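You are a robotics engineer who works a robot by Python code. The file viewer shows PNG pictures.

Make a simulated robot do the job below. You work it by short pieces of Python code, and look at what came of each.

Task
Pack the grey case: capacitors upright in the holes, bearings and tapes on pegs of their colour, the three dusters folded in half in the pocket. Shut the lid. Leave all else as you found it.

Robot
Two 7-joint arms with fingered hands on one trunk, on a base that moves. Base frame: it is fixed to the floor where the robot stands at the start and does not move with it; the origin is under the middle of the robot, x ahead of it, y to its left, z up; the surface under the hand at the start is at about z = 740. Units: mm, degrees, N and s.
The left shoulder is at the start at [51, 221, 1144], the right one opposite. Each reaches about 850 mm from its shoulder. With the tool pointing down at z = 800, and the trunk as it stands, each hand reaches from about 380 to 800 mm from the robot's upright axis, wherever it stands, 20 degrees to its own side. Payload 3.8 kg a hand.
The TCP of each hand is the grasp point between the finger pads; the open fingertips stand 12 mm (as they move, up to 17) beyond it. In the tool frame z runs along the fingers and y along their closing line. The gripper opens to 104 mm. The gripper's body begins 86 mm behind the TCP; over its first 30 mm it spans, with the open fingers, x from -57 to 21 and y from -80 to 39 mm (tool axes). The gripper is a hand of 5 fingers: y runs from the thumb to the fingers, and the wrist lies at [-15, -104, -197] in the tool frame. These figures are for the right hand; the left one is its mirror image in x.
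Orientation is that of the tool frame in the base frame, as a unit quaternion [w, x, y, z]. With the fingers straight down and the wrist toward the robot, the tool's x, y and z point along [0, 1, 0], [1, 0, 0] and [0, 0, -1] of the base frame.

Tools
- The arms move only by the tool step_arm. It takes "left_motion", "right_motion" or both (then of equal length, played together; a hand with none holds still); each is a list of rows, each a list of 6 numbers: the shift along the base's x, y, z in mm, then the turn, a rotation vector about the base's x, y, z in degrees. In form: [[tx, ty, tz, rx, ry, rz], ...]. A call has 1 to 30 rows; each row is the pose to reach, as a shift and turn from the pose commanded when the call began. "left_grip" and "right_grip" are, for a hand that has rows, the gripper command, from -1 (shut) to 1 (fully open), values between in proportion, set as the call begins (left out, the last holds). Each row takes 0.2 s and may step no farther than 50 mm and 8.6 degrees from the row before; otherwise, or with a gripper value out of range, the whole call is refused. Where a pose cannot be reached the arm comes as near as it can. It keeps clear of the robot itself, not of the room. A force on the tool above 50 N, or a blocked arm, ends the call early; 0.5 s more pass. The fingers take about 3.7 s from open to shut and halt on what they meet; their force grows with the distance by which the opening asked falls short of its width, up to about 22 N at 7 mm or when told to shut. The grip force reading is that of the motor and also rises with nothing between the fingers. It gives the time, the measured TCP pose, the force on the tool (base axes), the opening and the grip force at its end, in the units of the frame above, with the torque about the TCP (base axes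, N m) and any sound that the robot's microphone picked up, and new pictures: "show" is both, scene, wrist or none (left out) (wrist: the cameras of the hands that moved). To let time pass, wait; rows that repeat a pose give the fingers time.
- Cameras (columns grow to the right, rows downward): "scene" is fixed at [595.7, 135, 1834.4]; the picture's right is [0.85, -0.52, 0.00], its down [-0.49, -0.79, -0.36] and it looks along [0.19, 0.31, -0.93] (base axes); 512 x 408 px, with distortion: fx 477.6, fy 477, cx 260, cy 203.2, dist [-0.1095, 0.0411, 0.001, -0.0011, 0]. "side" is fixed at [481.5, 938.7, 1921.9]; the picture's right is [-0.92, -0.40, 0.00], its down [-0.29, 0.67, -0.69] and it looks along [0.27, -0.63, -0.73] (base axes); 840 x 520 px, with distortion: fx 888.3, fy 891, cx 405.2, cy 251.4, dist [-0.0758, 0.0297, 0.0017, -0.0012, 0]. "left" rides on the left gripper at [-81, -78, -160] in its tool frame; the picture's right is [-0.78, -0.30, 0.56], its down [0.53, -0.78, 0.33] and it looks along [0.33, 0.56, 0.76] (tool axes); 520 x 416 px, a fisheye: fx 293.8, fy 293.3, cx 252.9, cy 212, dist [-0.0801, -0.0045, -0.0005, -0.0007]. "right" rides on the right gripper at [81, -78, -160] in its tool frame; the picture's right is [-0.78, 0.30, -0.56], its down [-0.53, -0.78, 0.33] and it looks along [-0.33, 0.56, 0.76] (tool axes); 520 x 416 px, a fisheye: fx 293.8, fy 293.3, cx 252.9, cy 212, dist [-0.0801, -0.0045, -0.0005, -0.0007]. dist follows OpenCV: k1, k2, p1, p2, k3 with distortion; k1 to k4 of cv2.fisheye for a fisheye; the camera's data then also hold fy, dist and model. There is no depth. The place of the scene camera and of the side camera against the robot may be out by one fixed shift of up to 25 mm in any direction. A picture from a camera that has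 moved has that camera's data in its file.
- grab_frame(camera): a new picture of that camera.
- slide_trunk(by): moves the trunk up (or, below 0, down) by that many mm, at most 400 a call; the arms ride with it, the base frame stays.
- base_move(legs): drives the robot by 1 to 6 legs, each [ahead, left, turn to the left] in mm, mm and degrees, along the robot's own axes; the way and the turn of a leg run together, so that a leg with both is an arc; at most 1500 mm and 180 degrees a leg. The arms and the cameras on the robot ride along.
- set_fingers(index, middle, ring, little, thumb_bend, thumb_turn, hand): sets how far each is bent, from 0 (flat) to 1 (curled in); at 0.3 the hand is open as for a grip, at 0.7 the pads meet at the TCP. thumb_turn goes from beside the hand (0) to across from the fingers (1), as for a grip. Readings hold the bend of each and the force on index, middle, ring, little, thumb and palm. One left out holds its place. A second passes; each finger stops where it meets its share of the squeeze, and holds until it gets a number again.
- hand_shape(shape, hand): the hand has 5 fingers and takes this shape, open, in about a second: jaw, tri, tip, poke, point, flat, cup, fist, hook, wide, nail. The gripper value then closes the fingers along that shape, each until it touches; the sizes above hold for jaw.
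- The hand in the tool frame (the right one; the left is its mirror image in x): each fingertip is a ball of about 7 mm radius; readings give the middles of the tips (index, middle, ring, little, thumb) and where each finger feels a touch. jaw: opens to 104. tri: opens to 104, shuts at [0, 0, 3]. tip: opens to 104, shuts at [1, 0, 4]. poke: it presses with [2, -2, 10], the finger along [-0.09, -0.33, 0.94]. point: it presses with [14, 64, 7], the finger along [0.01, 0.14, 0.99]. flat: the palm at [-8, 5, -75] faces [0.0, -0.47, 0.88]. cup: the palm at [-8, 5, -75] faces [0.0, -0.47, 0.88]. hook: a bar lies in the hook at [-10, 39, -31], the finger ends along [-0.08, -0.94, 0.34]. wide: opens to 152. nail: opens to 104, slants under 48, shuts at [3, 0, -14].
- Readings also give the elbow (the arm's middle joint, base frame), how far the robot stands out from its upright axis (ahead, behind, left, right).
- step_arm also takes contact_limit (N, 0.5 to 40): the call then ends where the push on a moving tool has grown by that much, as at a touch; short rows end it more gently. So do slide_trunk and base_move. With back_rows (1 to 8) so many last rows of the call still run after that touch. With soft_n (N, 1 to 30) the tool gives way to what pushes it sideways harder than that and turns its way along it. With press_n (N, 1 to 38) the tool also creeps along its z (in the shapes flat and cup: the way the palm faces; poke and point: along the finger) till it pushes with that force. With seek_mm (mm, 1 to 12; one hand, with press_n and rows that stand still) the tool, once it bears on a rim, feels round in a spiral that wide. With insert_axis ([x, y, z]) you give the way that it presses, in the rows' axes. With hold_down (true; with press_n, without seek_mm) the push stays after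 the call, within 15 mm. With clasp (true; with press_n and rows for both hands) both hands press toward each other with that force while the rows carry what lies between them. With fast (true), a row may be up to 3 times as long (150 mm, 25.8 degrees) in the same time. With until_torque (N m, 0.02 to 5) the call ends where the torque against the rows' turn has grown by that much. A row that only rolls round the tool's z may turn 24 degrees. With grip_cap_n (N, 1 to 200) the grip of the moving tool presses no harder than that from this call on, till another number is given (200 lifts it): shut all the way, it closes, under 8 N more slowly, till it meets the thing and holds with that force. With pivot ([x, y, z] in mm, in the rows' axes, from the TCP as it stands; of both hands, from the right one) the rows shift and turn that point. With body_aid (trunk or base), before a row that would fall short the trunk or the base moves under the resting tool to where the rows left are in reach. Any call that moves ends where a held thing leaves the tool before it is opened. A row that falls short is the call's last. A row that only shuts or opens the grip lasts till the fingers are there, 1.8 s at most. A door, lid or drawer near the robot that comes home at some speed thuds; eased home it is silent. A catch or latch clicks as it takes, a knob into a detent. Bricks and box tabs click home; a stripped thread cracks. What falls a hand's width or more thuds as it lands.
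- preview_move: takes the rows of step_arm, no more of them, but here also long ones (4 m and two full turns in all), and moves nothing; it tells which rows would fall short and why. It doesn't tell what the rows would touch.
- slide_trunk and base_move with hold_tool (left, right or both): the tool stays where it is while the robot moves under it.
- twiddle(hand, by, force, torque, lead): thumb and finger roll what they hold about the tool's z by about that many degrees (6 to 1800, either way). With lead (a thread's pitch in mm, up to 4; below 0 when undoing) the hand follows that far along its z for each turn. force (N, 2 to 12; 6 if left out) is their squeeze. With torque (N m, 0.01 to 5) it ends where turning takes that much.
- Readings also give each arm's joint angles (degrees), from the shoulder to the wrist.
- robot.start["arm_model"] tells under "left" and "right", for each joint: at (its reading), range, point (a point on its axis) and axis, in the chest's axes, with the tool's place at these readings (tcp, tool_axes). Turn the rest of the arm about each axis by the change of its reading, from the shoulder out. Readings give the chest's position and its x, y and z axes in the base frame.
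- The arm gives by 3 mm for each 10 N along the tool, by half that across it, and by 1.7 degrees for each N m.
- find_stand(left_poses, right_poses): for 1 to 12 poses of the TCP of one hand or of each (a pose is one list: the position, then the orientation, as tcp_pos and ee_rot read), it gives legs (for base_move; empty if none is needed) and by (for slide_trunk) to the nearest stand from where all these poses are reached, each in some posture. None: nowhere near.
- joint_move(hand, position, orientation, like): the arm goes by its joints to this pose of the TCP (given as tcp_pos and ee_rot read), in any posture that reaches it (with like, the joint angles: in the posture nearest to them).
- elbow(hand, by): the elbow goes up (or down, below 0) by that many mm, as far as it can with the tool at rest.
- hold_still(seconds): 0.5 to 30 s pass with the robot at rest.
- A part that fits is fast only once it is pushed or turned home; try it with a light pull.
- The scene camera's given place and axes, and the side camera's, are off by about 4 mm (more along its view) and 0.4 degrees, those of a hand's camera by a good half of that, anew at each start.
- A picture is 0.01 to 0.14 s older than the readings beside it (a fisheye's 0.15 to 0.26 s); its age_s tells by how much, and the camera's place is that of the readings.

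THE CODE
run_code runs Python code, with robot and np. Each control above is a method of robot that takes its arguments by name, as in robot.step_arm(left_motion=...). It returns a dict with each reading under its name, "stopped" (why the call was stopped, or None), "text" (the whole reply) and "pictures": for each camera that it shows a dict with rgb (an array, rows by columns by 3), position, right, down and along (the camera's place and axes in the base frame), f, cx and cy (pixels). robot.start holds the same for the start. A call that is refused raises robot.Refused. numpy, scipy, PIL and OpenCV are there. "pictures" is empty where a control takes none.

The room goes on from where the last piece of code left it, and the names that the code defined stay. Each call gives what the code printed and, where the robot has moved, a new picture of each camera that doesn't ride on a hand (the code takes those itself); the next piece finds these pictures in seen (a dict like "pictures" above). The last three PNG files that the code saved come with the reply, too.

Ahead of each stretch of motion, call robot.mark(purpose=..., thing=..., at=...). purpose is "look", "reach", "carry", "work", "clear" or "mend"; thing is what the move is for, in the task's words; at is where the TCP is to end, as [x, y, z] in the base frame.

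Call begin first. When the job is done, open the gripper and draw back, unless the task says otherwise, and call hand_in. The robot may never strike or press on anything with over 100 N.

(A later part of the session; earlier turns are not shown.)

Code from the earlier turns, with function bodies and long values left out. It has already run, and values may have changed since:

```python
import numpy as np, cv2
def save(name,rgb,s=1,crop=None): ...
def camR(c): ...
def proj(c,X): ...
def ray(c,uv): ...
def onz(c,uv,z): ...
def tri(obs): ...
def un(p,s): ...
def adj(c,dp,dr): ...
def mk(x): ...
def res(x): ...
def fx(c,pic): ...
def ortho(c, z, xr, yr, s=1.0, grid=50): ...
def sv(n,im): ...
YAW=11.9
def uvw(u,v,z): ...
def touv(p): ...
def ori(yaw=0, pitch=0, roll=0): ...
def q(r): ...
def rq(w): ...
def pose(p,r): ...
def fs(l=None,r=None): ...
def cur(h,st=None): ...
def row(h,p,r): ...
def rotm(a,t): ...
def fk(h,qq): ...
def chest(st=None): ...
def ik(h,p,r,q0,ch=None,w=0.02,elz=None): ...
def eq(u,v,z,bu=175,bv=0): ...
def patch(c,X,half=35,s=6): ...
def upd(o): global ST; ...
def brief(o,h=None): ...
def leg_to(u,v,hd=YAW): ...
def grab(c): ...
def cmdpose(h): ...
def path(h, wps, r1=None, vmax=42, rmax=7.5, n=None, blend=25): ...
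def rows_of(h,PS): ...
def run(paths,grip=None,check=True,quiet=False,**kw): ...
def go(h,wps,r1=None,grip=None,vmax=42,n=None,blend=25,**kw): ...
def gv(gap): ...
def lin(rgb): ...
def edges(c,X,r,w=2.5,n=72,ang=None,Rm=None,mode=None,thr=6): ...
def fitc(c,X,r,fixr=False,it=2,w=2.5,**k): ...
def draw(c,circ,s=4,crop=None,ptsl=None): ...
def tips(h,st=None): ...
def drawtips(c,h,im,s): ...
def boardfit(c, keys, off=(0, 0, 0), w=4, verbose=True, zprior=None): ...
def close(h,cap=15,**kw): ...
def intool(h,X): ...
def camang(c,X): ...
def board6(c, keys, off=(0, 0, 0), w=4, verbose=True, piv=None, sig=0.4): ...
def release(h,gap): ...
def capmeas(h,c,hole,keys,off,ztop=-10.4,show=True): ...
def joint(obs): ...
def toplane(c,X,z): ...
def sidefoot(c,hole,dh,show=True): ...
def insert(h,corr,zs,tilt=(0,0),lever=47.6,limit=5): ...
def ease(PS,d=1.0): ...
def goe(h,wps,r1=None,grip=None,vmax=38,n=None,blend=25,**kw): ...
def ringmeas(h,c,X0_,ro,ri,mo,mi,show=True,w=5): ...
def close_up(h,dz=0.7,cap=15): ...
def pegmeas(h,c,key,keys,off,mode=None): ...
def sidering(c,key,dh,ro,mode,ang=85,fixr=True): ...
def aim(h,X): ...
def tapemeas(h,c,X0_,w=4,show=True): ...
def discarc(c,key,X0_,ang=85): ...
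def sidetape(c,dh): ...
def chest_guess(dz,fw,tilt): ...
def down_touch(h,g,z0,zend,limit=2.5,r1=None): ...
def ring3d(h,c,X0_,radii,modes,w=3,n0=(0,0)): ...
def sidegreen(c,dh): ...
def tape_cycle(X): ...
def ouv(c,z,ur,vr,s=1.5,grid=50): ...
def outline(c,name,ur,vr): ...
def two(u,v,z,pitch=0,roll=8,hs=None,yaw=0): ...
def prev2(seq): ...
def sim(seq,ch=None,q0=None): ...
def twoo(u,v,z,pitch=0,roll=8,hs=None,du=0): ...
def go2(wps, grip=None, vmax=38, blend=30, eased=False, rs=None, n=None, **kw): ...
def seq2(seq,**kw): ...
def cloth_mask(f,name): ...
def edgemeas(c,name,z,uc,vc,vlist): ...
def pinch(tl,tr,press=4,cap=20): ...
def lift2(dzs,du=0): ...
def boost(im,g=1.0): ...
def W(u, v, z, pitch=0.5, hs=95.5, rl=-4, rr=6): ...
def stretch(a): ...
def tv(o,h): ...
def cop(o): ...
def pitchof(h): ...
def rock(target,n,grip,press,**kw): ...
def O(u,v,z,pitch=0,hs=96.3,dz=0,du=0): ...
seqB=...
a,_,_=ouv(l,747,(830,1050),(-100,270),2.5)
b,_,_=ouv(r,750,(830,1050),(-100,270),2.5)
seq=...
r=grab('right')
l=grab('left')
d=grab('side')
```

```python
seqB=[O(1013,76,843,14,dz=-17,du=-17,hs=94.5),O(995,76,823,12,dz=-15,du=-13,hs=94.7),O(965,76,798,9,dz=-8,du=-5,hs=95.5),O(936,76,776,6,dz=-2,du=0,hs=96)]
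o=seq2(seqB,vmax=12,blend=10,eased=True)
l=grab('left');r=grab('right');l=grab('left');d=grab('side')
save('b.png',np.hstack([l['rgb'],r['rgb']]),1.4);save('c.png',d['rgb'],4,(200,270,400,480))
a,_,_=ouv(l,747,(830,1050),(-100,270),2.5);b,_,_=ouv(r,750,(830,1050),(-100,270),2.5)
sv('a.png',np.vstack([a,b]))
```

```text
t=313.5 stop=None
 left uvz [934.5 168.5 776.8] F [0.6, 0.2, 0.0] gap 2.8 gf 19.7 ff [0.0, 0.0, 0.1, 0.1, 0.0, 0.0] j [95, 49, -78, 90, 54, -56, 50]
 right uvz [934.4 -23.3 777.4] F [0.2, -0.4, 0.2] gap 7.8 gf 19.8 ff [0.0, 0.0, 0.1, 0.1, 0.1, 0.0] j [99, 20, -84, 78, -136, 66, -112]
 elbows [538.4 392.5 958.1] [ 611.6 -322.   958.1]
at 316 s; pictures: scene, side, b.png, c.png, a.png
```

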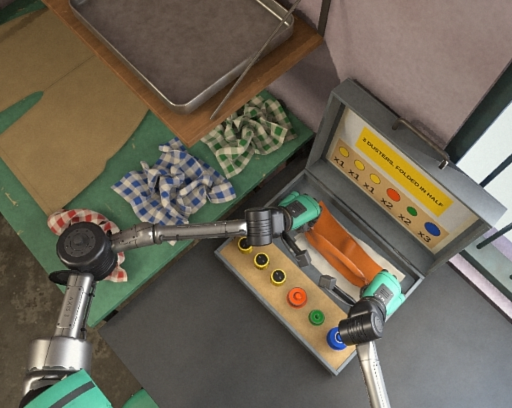

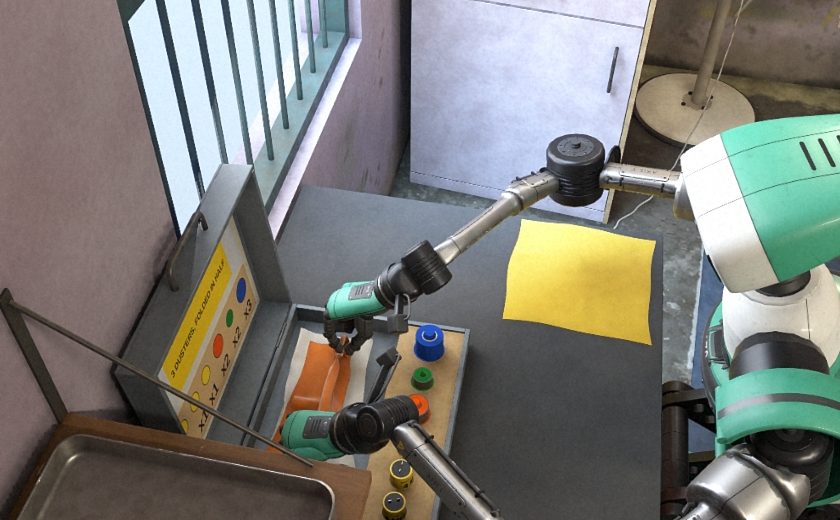

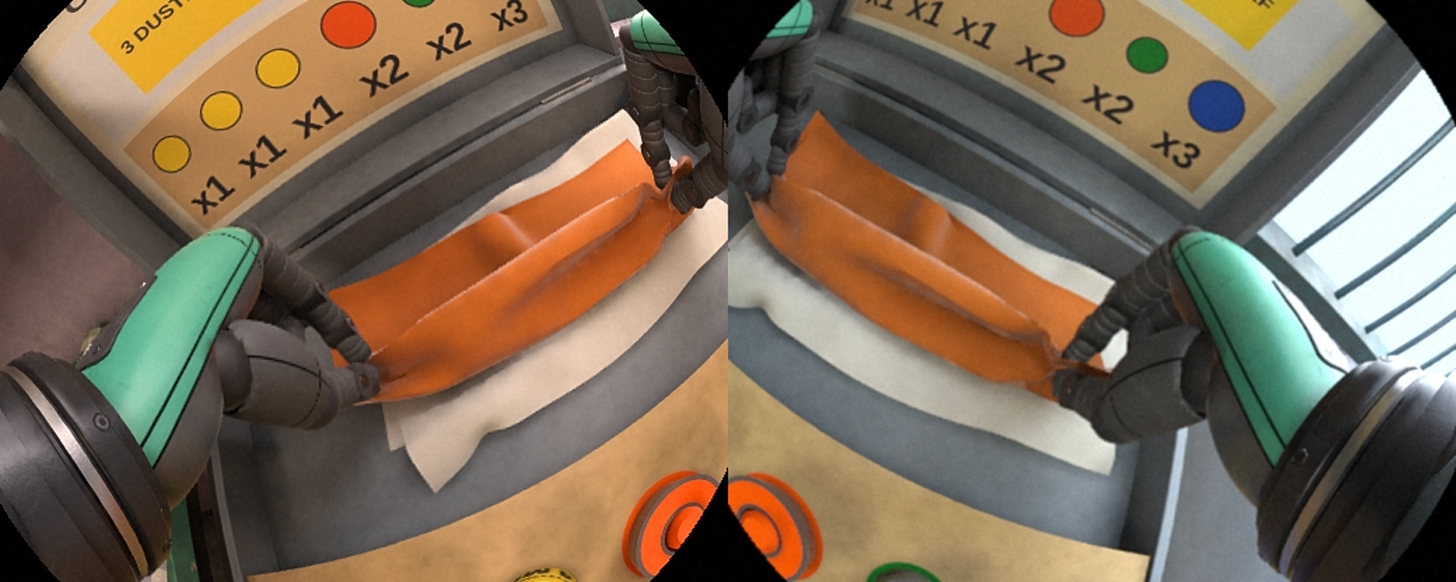

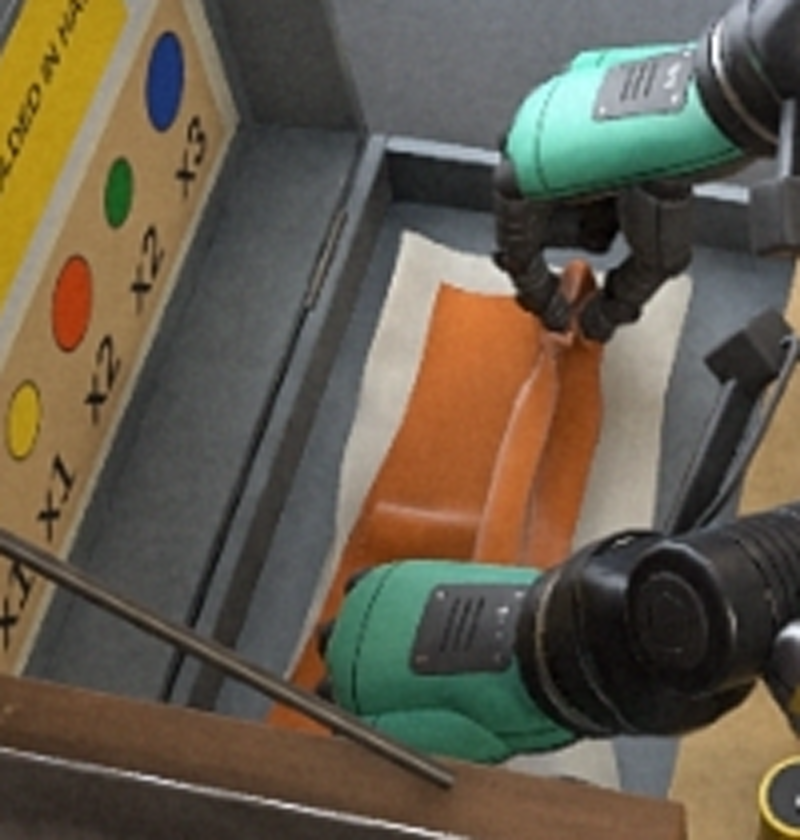

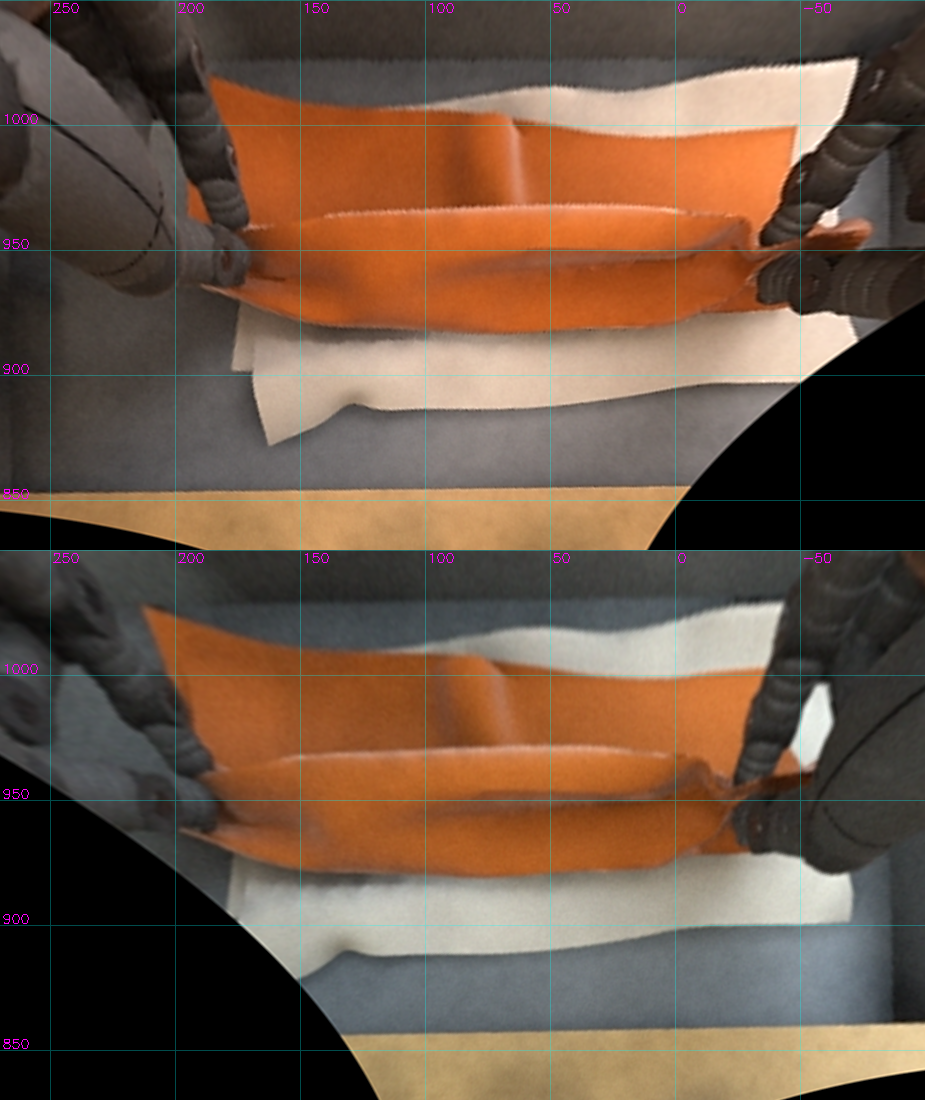

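```python
def avg(c,n=5):
    ps=[grab(c) for i in range(n)];p=dict(ps[-1]);p['rgb']=np.mean([x['rgb'].astype(np.float32) for x in ps],0).astype(np.float32);return p
def enh(im,m):
    g=im[...,0].astype(np.float32);lo,hi=np.percentile(g[m],[3,97]);return np.clip((g-lo)/(hi-lo)*215+20,0,255).astype(np.uint8)
L=avg('left');Rr=avg('right');S=avg('scene')
out=[]
for c,z in((L,748),(Rr,751),(S,748)):
    im,us,vs=ouv(c,z,(930,1040),(-70,230),4,grid=0)
    m=(im[...,0]>1.6*im[...,1])&(im[...,0]>90)&(us[:,None]>970)
    out.append(enh(im,m))
sv('a.png',np.vstack(out))
```

```text
at 326 s; pictures: a.png
```

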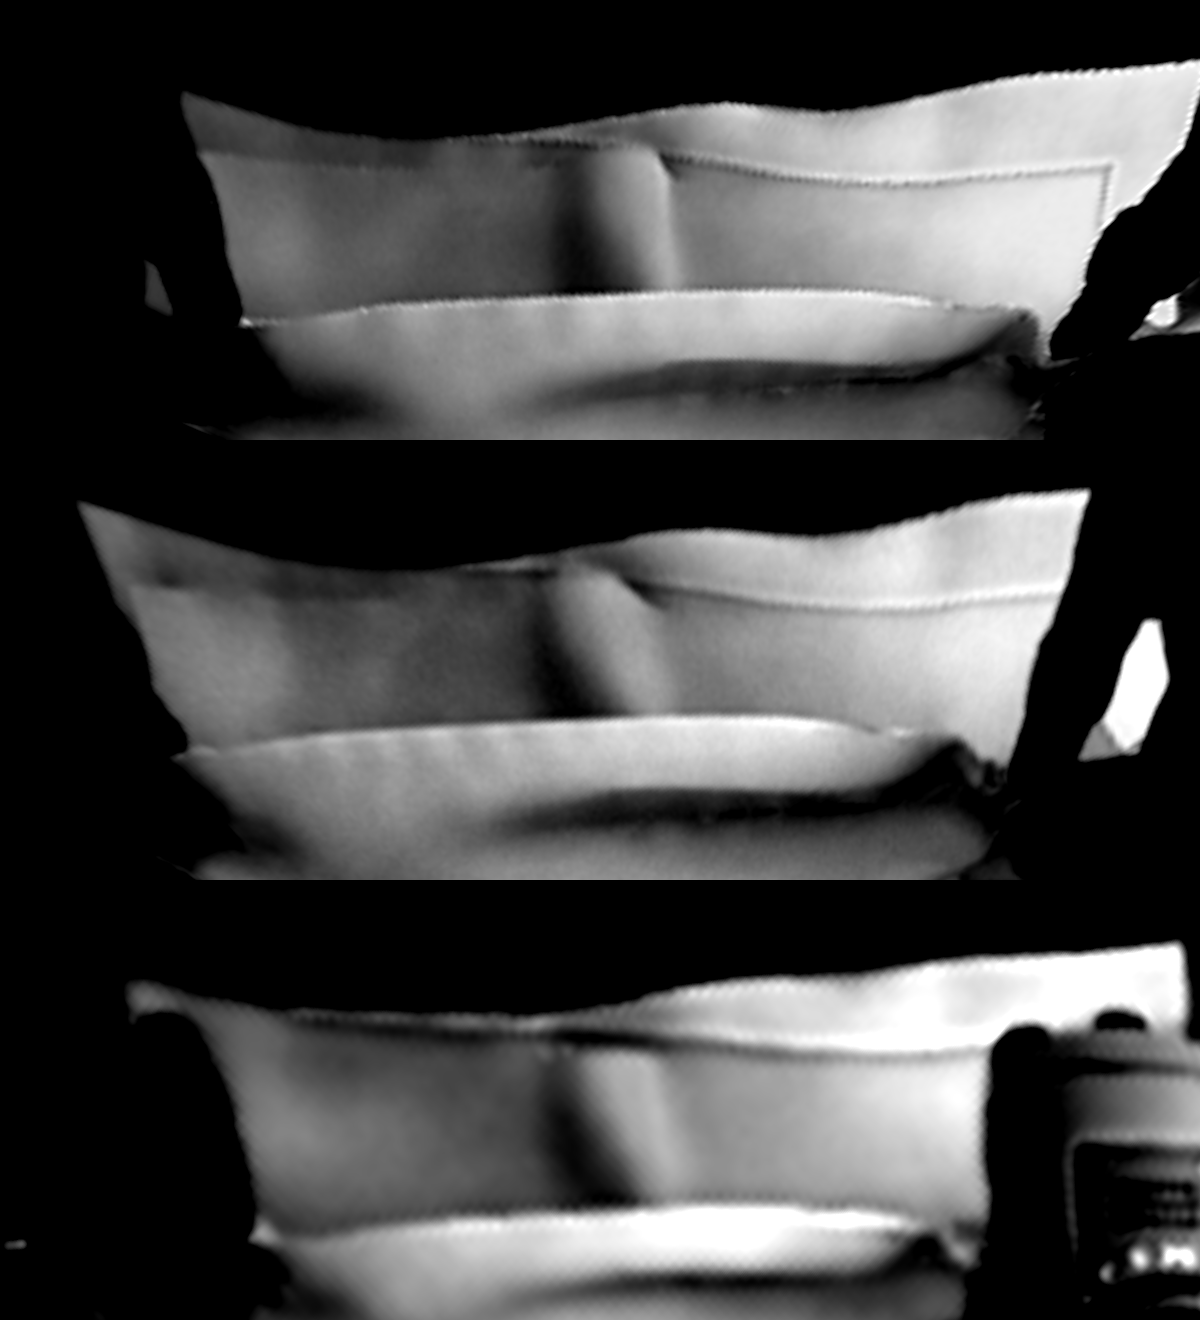

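```python
robot.mark(purpose='carry',thing='orange duster',at=[float(x) for x in O(914,76,772)['left'][0]])
o=seq2([O(914,76,772,4,dz=-3,du=8,hs=97)],vmax=9)
robot.mark(purpose='clear',thing='orange duster',at=[float(x) for x in O(900,76,880)['left'][0]])
o=run({h:[cmdpose(h)] for h in('left','right')},grip=gv(30),check=False)
o=seq2([O(903,76,783,3,dz=-3,du=4,hs=98),O(895,76,810,2,hs=99),O(900,74,870,0,hs=103)],vmax=18,blend=12,eased=True)
l=grab('left');r=grab('right');l=grab('left');d=grab('side')
save('b.png',np.hstack([l['rgb'],r['rgb']]),1.4);save('c.png',d['rgb'],4,(220,290,420,500))
a,_,_=ouv(l,747,(830,1050),(-100,270),2.5);b,_,_=ouv(r,750,(830,1050),(-100,270),2.5)
sv('a.png',np.vstack([a,b]))
```

```text
t=327.6 stop=None
 left uvz [911.9 170.1 772.4] F [0.6, -0.2, -0.2] gap 2.8 gf 20.1 ff [0.0, 0.0, 0.0, 0.0, 0.0, 0.0] j [94, 52, -78, 95, 55, -58, 51]
 right uvz [920.2 -23.8 772.3] F [0.3, -0.3, 0.4] gap 7.8 gf 20.3 ff [0.0, 0.1, 0.0, 0.0, 0.0, 0.0] j [99, 20, -84, 81, -135, 67, -111]
 elbows [528.6 402.6 958. ] [ 610.5 -326.8  956.9]
t=329.1 stop=None
 left uvz [912.  170.  772.3] F [0.7, 0.0, 0.0] gap 32.9 gf 0.0 ff [0.1, 0.0, 0.0, 0.1, 0.0, 0.1] j [94, 52, -78, 95, 55, -58, 51]
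 right uvz [920.3 -24.1 771.9] F [0.3, -0.7, 0.1] gap 30.6 gf 0.1 ff [0.0, 0.0, 0.0, 0.0, 0.0, 0.0] j [99, 20, -84, 81, -135, 67, -111]
t=331.4 stop=None
 left uvz [898.  173.8 870.3] F [0.5, -0.2, -0.3] gap 32.7 gf 0.1 ff [0.0, 0.0, 0.0, 0.0, 0.1, 0.0] j [104, 52, -74, 94, 66, -71, 45]
 right uvz [898.4 -32.  873.1] F [0.8, -0.3, 0.5] gap 30.6 gf 0.0 ff [0.0, 0.1, 0.1, 0.0, 0.1, 0.0] j [107, 22, -78, 84, -123, 78, -117]
 elbows [534.3 401.6 993.9] [ 612.  -335.5 1002.9]
at 331 s; pictures: scene, side, b.png, c.png, a.png
```

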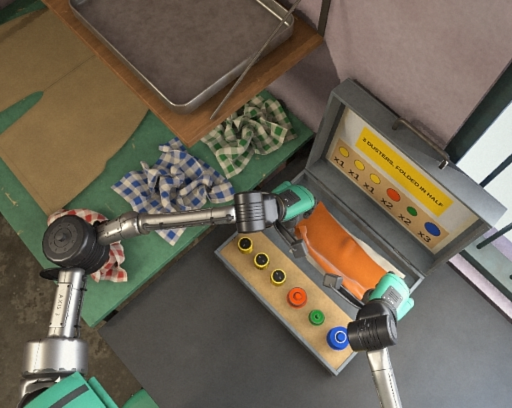

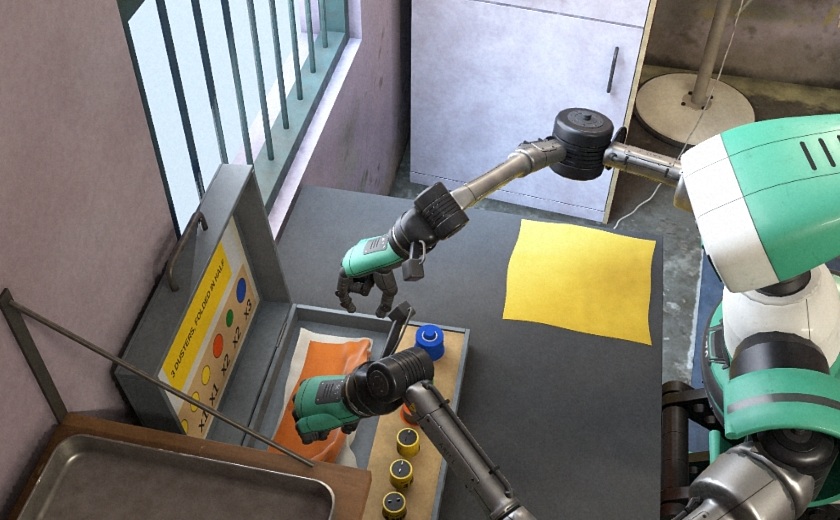

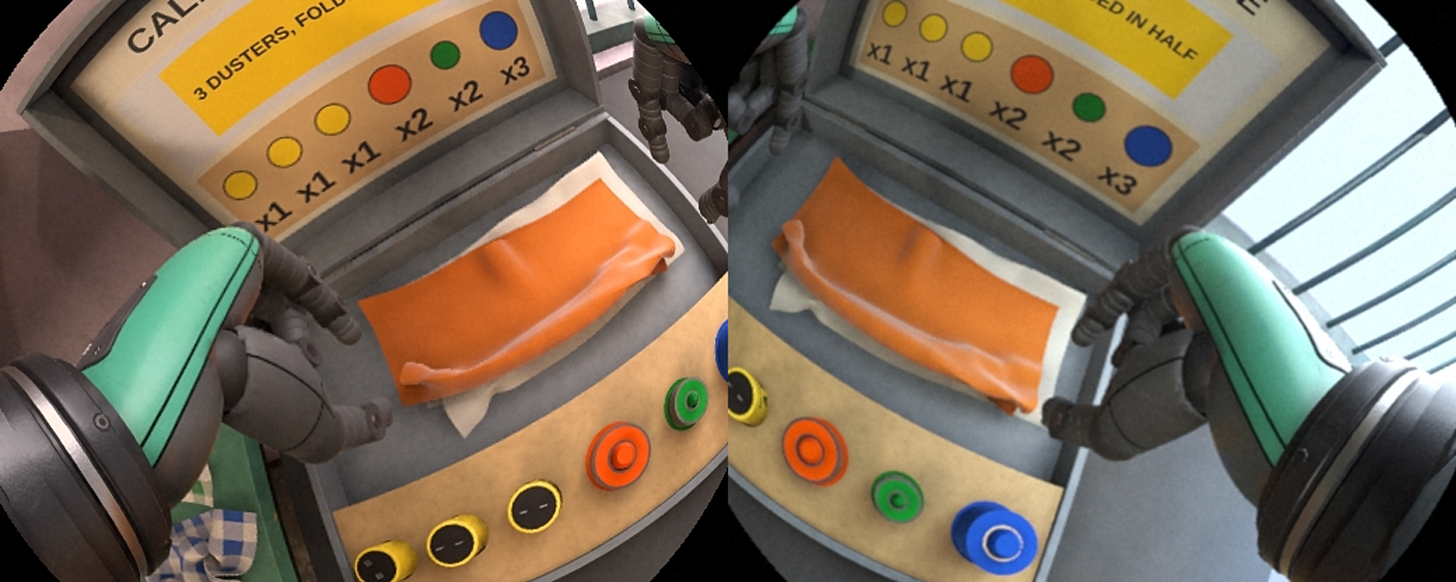

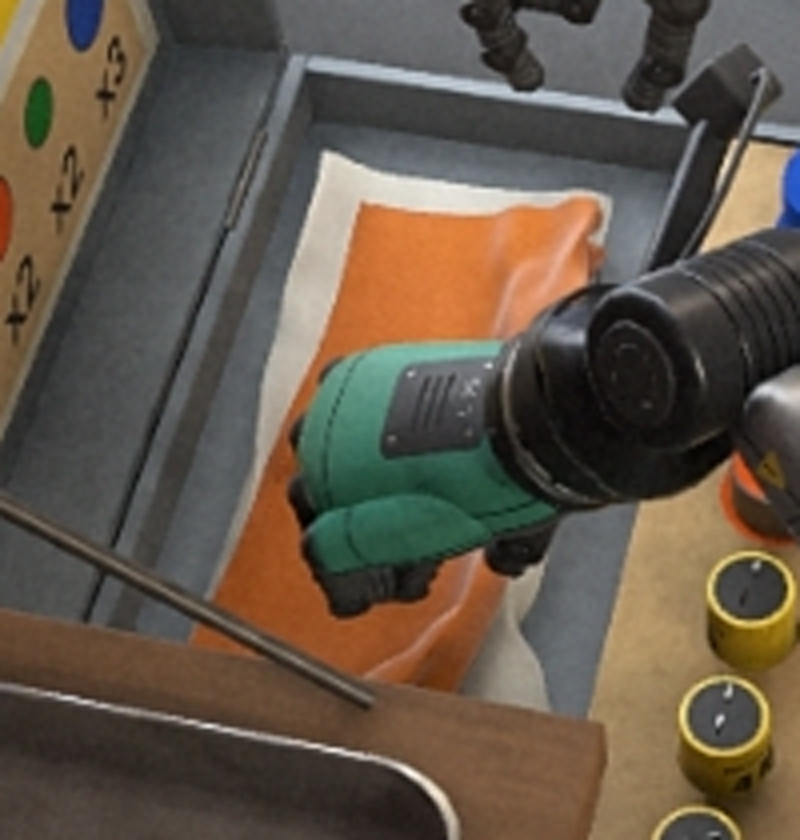

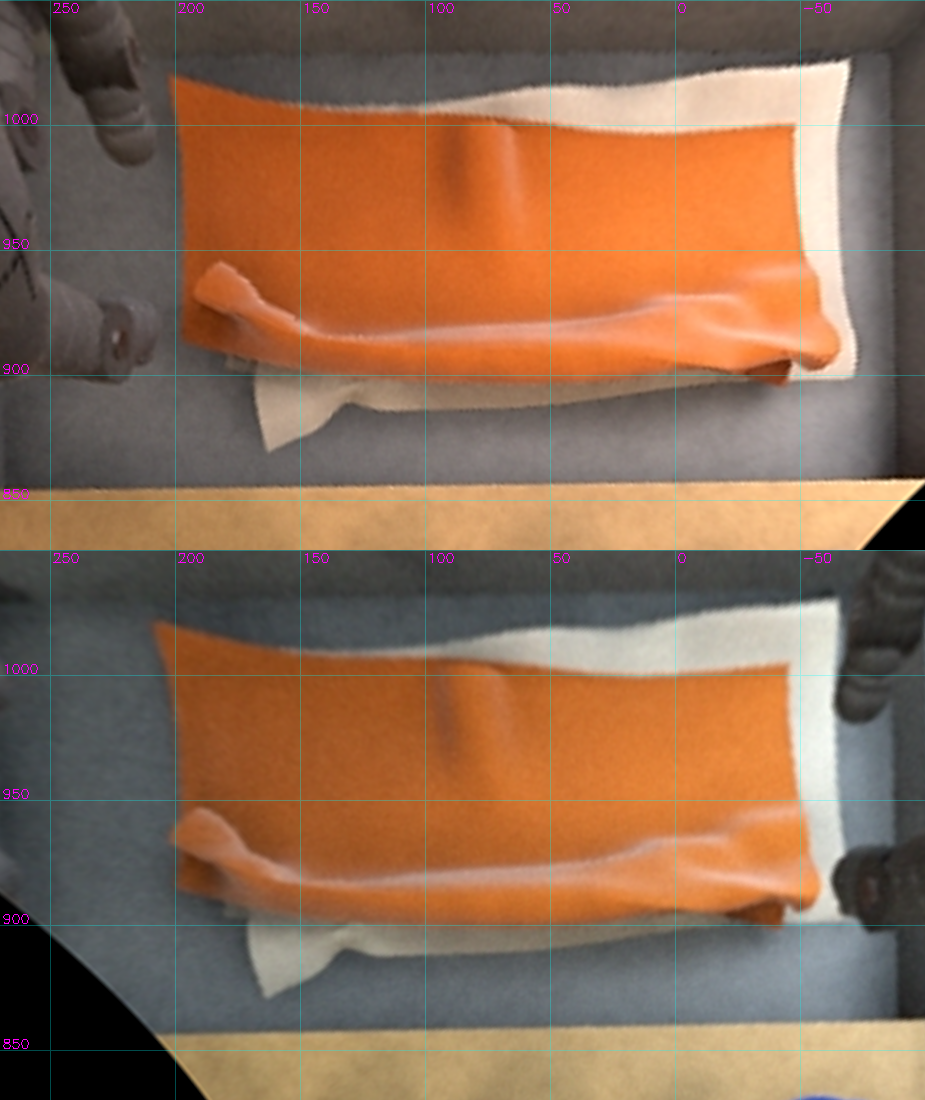

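```python
robot.mark(purpose='work',thing='orange duster',at=[float(x) for x in uvw(882,183,759)])
rl=ori(YAW,-6,-6);r_=ori(YAW,-9,6)
o=go2({'left':[uvw(955,183,830),uvw(970,183,785),uvw(968,183,760)],'right':[uvw(955,-33,835),uvw(970,-33,791),uvw(968,-33,766.5)]},rs={'left':rl,'right':r_},vmax=22,blend=20,grip=gv(0))
o=go2({'left':[uvw(884,183,759),uvw(880,178,800)],'right':[uvw(884,-33,765.5),uvw(882,-35,806)]},rs={'left':rl,'right':r_},vmax=13,blend=8,eased=True)
l=grab('left');r=grab('right');l=grab('left');d=grab('side')
save('b.png',np.hstack([l['rgb'],r['rgb']]),1.4);save('c.png',d['rgb'],4,(220,290,420,500))
a,_,_=ouv(l,747,(830,1050),(-100,270),2.5);b,_,_=ouv(r,750,(830,1050),(-100,270),2.5)
sv('a.png',np.vstack([a,b]))
```

```text
t=333.6 stop=None
 left uvz [967.1 183.  760.7] F [0.3, -0.6, -0.6] gap 0.0 gf 19.9 ff [0.0, 0.1, 0.0, 0.1, 0.0, 0.0] j [97, 37, -77, 66, 68, -62, 32]
 right uvz [967.1 -32.9 766.9] F [0.5, 0.1, 0.1] gap 0.0 gf 3.1 ff [0.0, 0.0, 0.1, 0.1, 0.0, 0.0] j [101, 6, -79, 47, -117, 67, -135]
 elbows [577.3 343.2 960.2] [ 621.7 -254.8  969.8]
t=336.5 stop=None
 left uvz [879.1 177.7 800.6] F [0.5, -0.4, -0.6] gap 0.0 gf 3.0 ff [0.0, 0.0, 0.0, 0.0, 0.0, 0.0] j [98, 53, -75, 95, 67, -69, 45]
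 right uvz [881.2 -35.1 806.7] F [0.7, -0.2, 0.1] gap 0.0 gf 3.3 ff [0.1, 0.0, 0.0, 0.0, 0.0, 0.0] j [102, 22, -78, 81, -119, 79, -118]
 elbows [529.1 405.6 971.8] [ 611.7 -332.3  974.1]
at 336 s; pictures: scene, side, b.png, c.png, a.png
```

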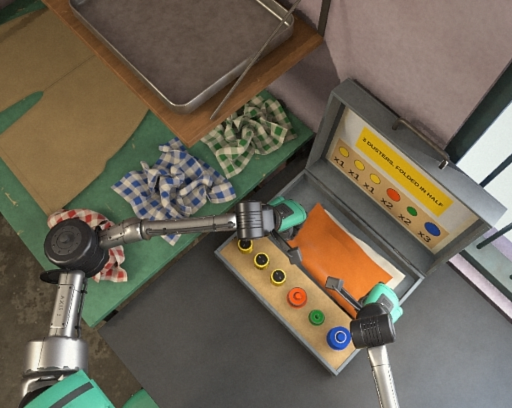

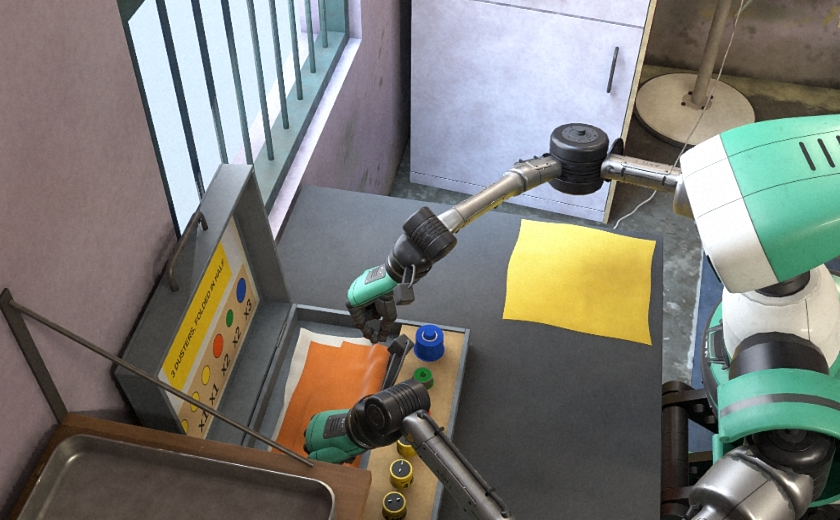

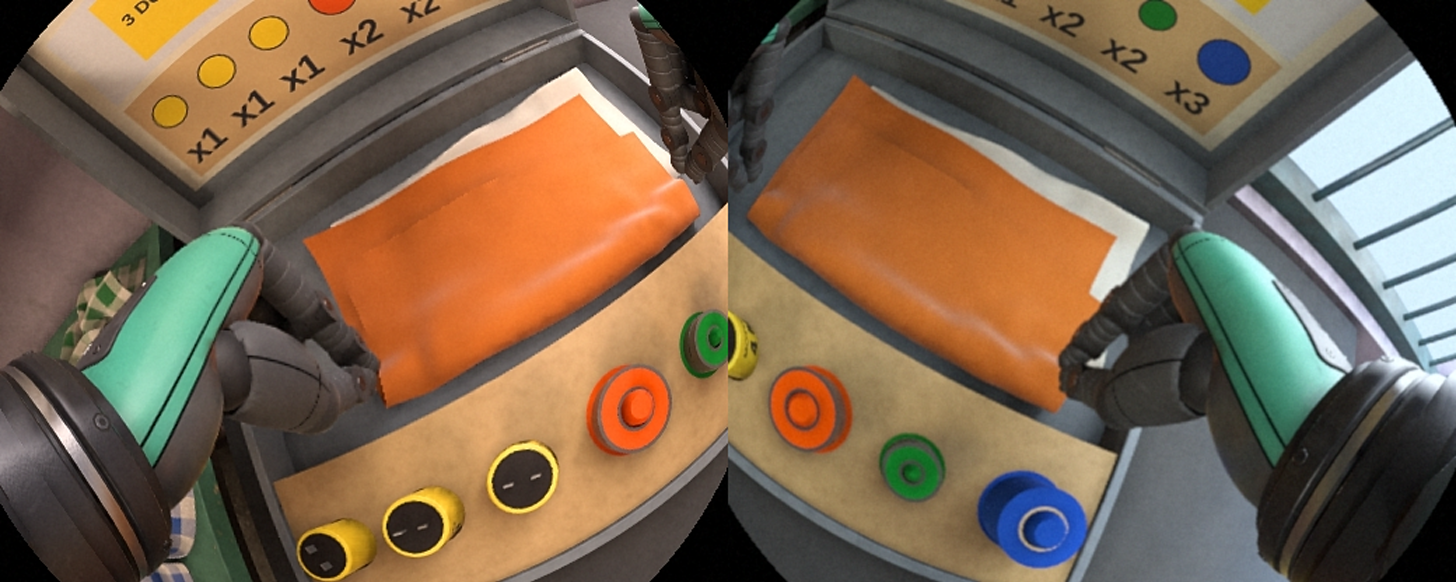

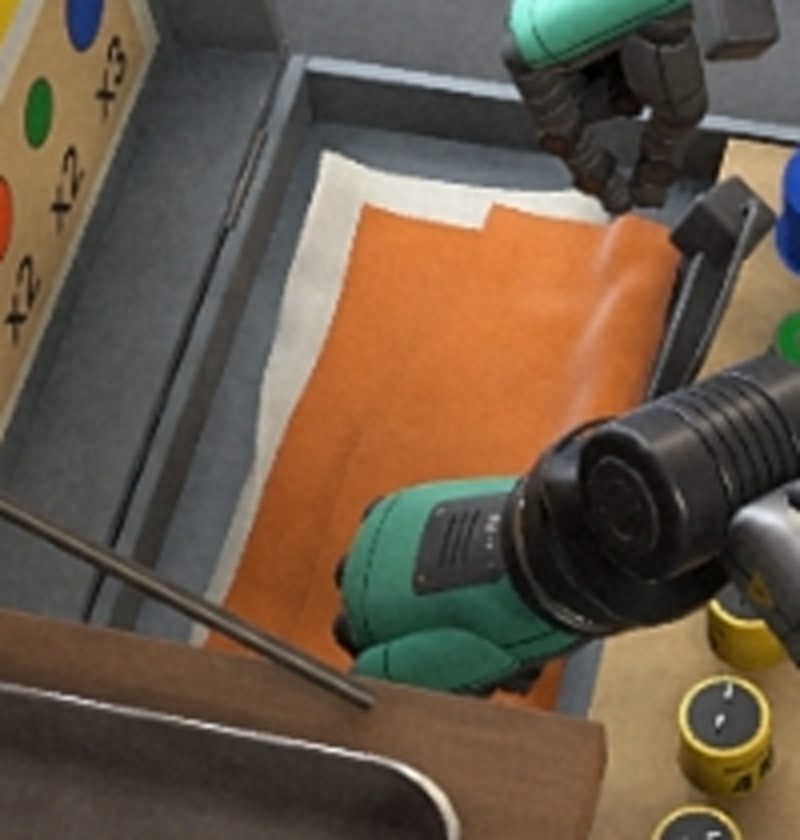

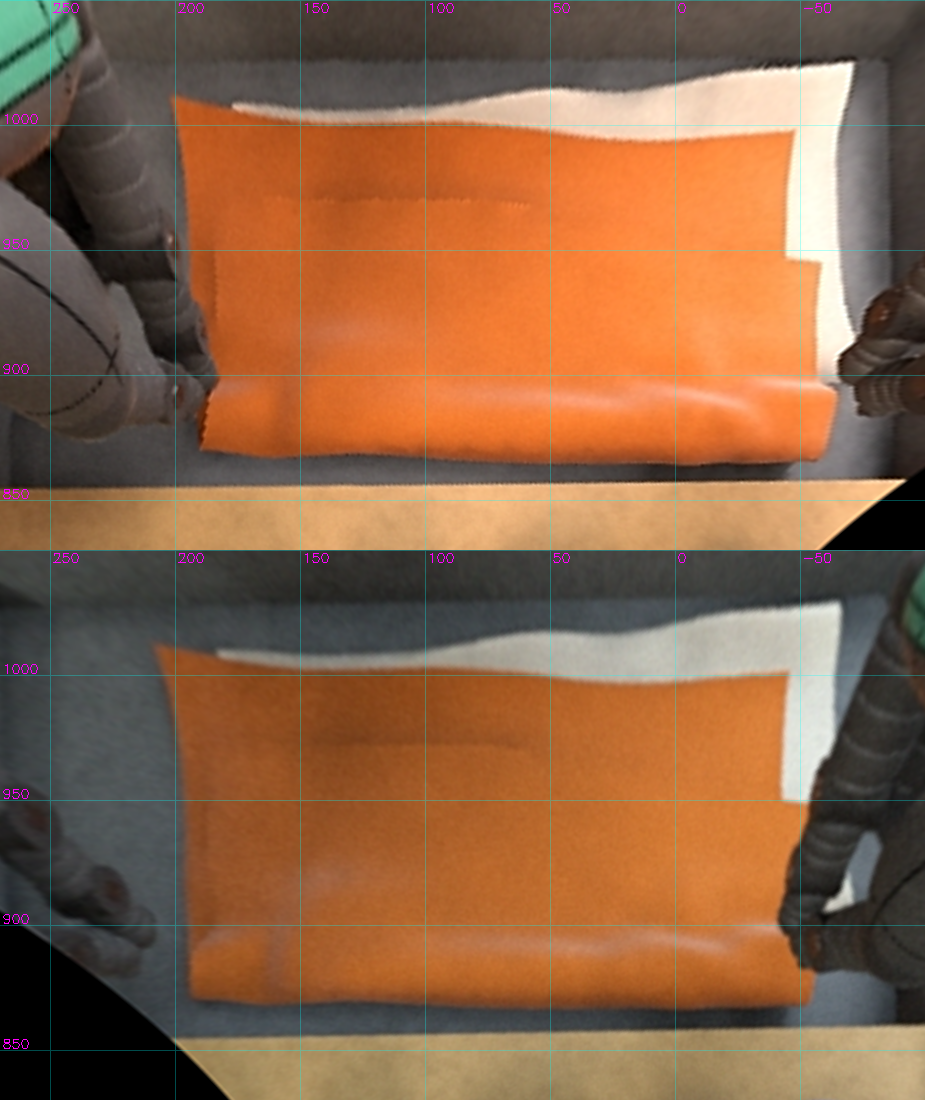

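```python
robot.mark(purpose='mend',thing='orange duster',at=[float(x) for x in uvw(985,160,759)])
rl=ori(YAW,-8,-6);r_=ori(YAW,-8,6)
o=go2({'left':[uvw(935,162,795),uvw(944,160,762),uvw(960,160,758.5)],'right':[uvw(912,-35,800),uvw(921,-35,766.5),uvw(937,-35,763)]},rs={'left':rl,'right':r_},vmax=12,blend=6,eased=True)
print([touv(tips(h)[0]) for h in('left','right')])
def look(n='a.png'):
    global l,r
    r=grab('right');l=grab('left')
    a,_,_=ouv(l,749,(840,1040),(-100,230),3);b,_,_=ouv(r,752,(840,1040),(-100,230),3)
    sv(n,np.vstack([a,b]))
look()
```

```text
t=339.2 stop=None
 left uvz [959.2 160.4 758.7] F [0.4, -0.5, -0.7] gap 0.0 gf 20.2 ff [0.0, 0.0, 0.1, 0.0, 0.0, 0.1] j [98, 35, -77, 66, 68, -64, 35]
 right uvz [936.3 -34.6 763.1] F [0.3, -0.1, 0.5] gap 0.0 gf 20.3 ff [0.0, 0.0, 0.1, 0.0, 0.1, 0.1] j [100, 14, -80, 64, -121, 70, -126]
 elbows [583.4 334.9 960.1] [ 618.4 -295.9  960.1]
[array([959.5, 157.8, 756.7]), array([939.6, -32.4, 758.1])]
at 339 s; pictures: scene, side, a.png
```

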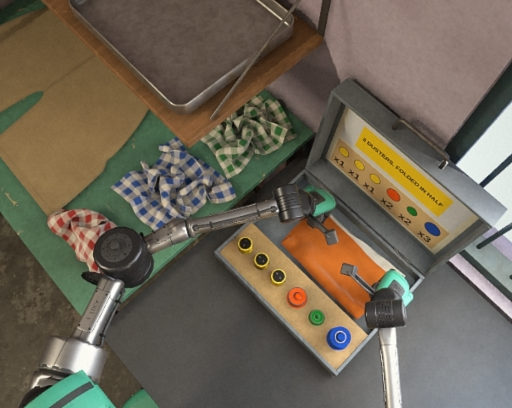

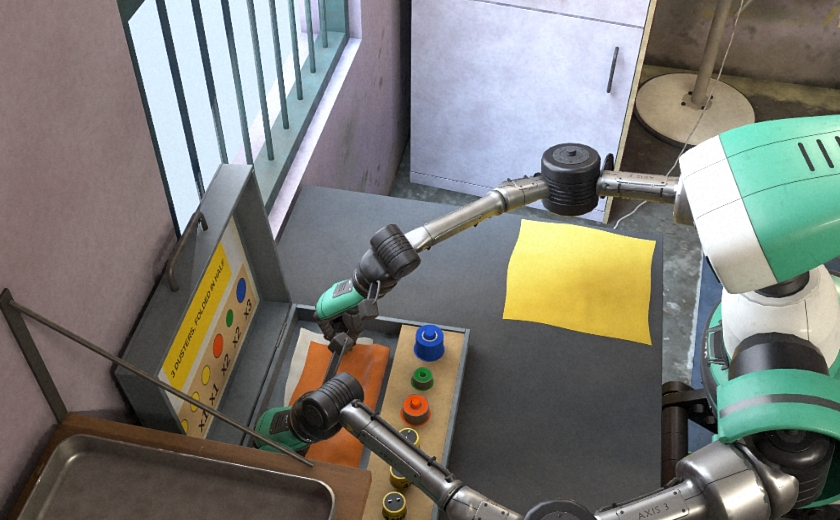

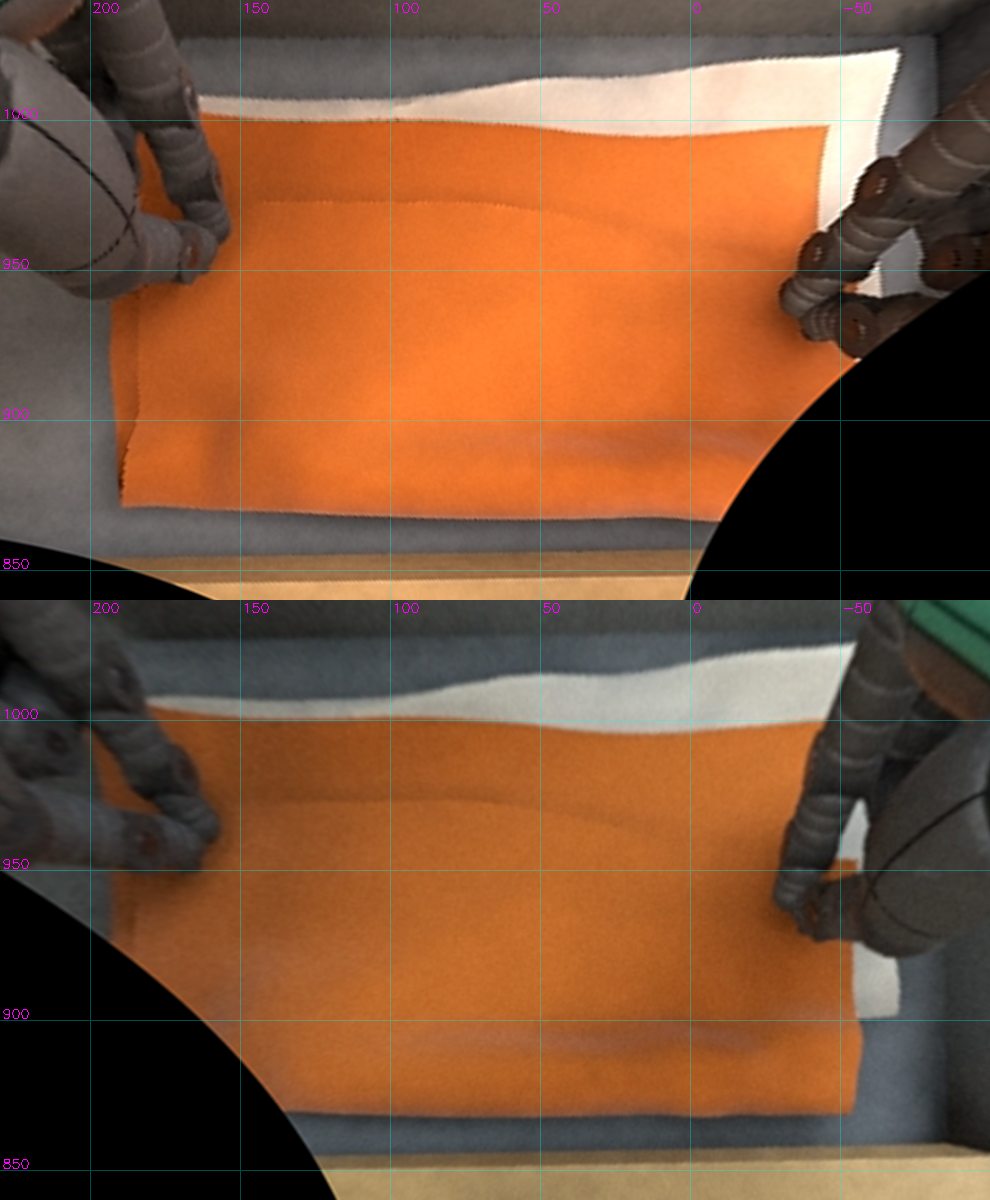

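```python
o=go2({'left':[uvw(972,161,757.5)],'right':[uvw(954,-34,762.5)]},rs={'left':rl,'right':r_},vmax=7,eased=True)
print([np.round([touv(t) for t in tips(h)],1)[[0,4]].tolist() for h in('left','right')])
look()
```

```text
t=340.6 stop=None
 left uvz [971.2 161.2 757.8] F [0.4, -0.6, -0.5] gap 0.0 gf 20.2 ff [0.1, 0.0, 0.0, 0.1, 0.0, 0.1] j [98, 33, -77, 62, 69, -64, 32]
 right uvz [952.5 -34.1 762.7] F [-0.1, -0.5, 0.9] gap 0.0 gf 19.8 ff [0.0, 0.1, 0.1, 0.0, 0.0, 0.0] j [100, 11, -80, 56, -120, 68, -130]
 elbows [589.4 323.5 960. ] [ 620.8 -279.1  963. ]
[[[958.4, 156.6, 763.7], [976.4, 167.2, 758.2]], [[955.2, -31.8, 759.4], [951.4, -39.0, 761.0]]]
at 342 s; pictures: scene, side, a.png
```

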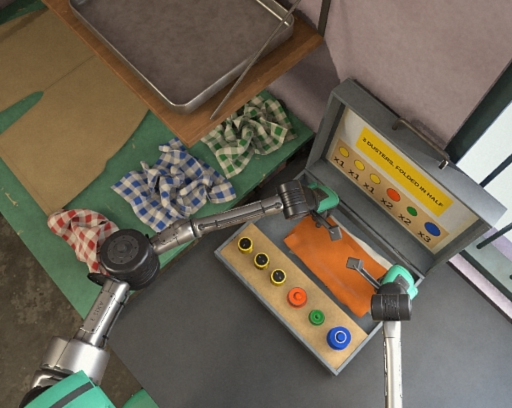

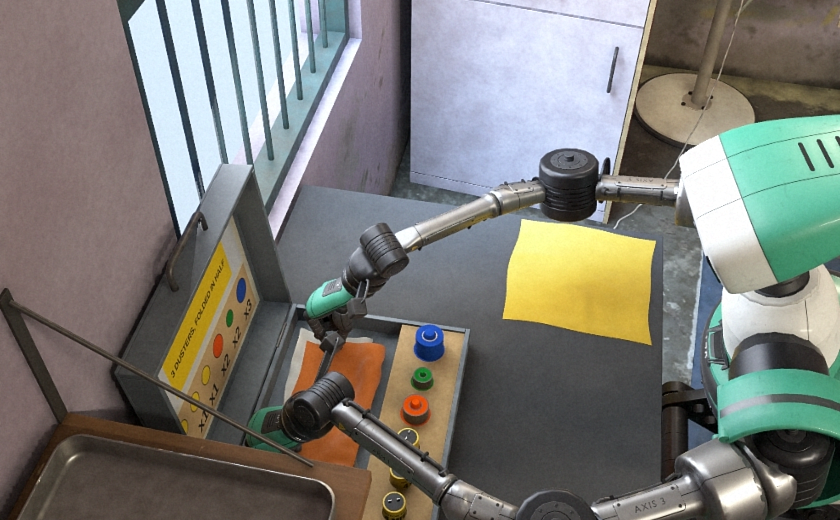

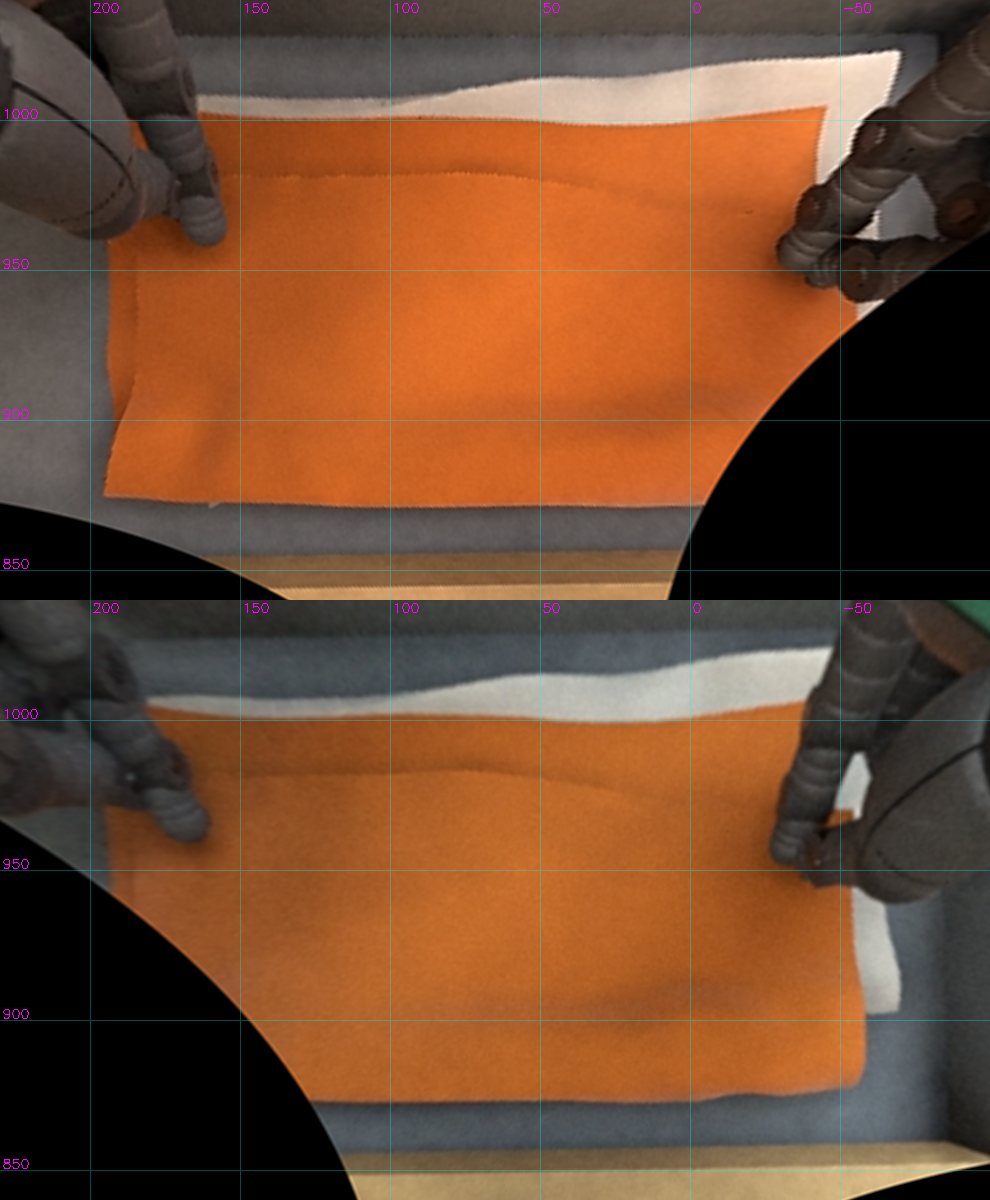

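```python
PS={'left':[(uvw(968,162,764),rl),(uvw(960,164,765),rl),(uvw(957,165,765),rl),(uvw(957,165,764),rl),(uvw(957,165,761),rl)],'right':[(uvw(953,-34,763.5),r_),(uvw(953,-34,764.3),r_),(uvw(953,-34,764.5),r_),(uvw(953,-34,764.5),r_),(uvw(954,-34,764.5),r_)]}
o=run(PS,grip=gv(14),grip_cap_n=20)
print([np.round([touv(t) for t in tips(h)],1)[[0,4]].tolist() for h in('left','right')])
look()
```

```text
t=345.7 stop=None
 left uvz [956.3 164.3 761.6] F [0.7, -0.8, -0.3] gap 15.6 gf 0.0 ff [0.1, 0.0, 0.1, 0.0, 0.1, 0.0] j [98, 36, -78, 67, 69, -64, 35]
 right uvz [952.3 -34.1 764.8] F [-0.2, -0.3, 0.6] gap 16.3 gf 0.0 ff [0.1, 0.1, 0.0, 0.0, 0.0, 0.0] j [100, 11, -80, 56, -120, 68, -130]
[[[969.0, 163.8, 756.1], [941.5, 165.1, 761.4]], [[966.2, -32.7, 759.6], [937.6, -33.4, 763.8]]]
at 346 s; pictures: scene, side, a.png
```

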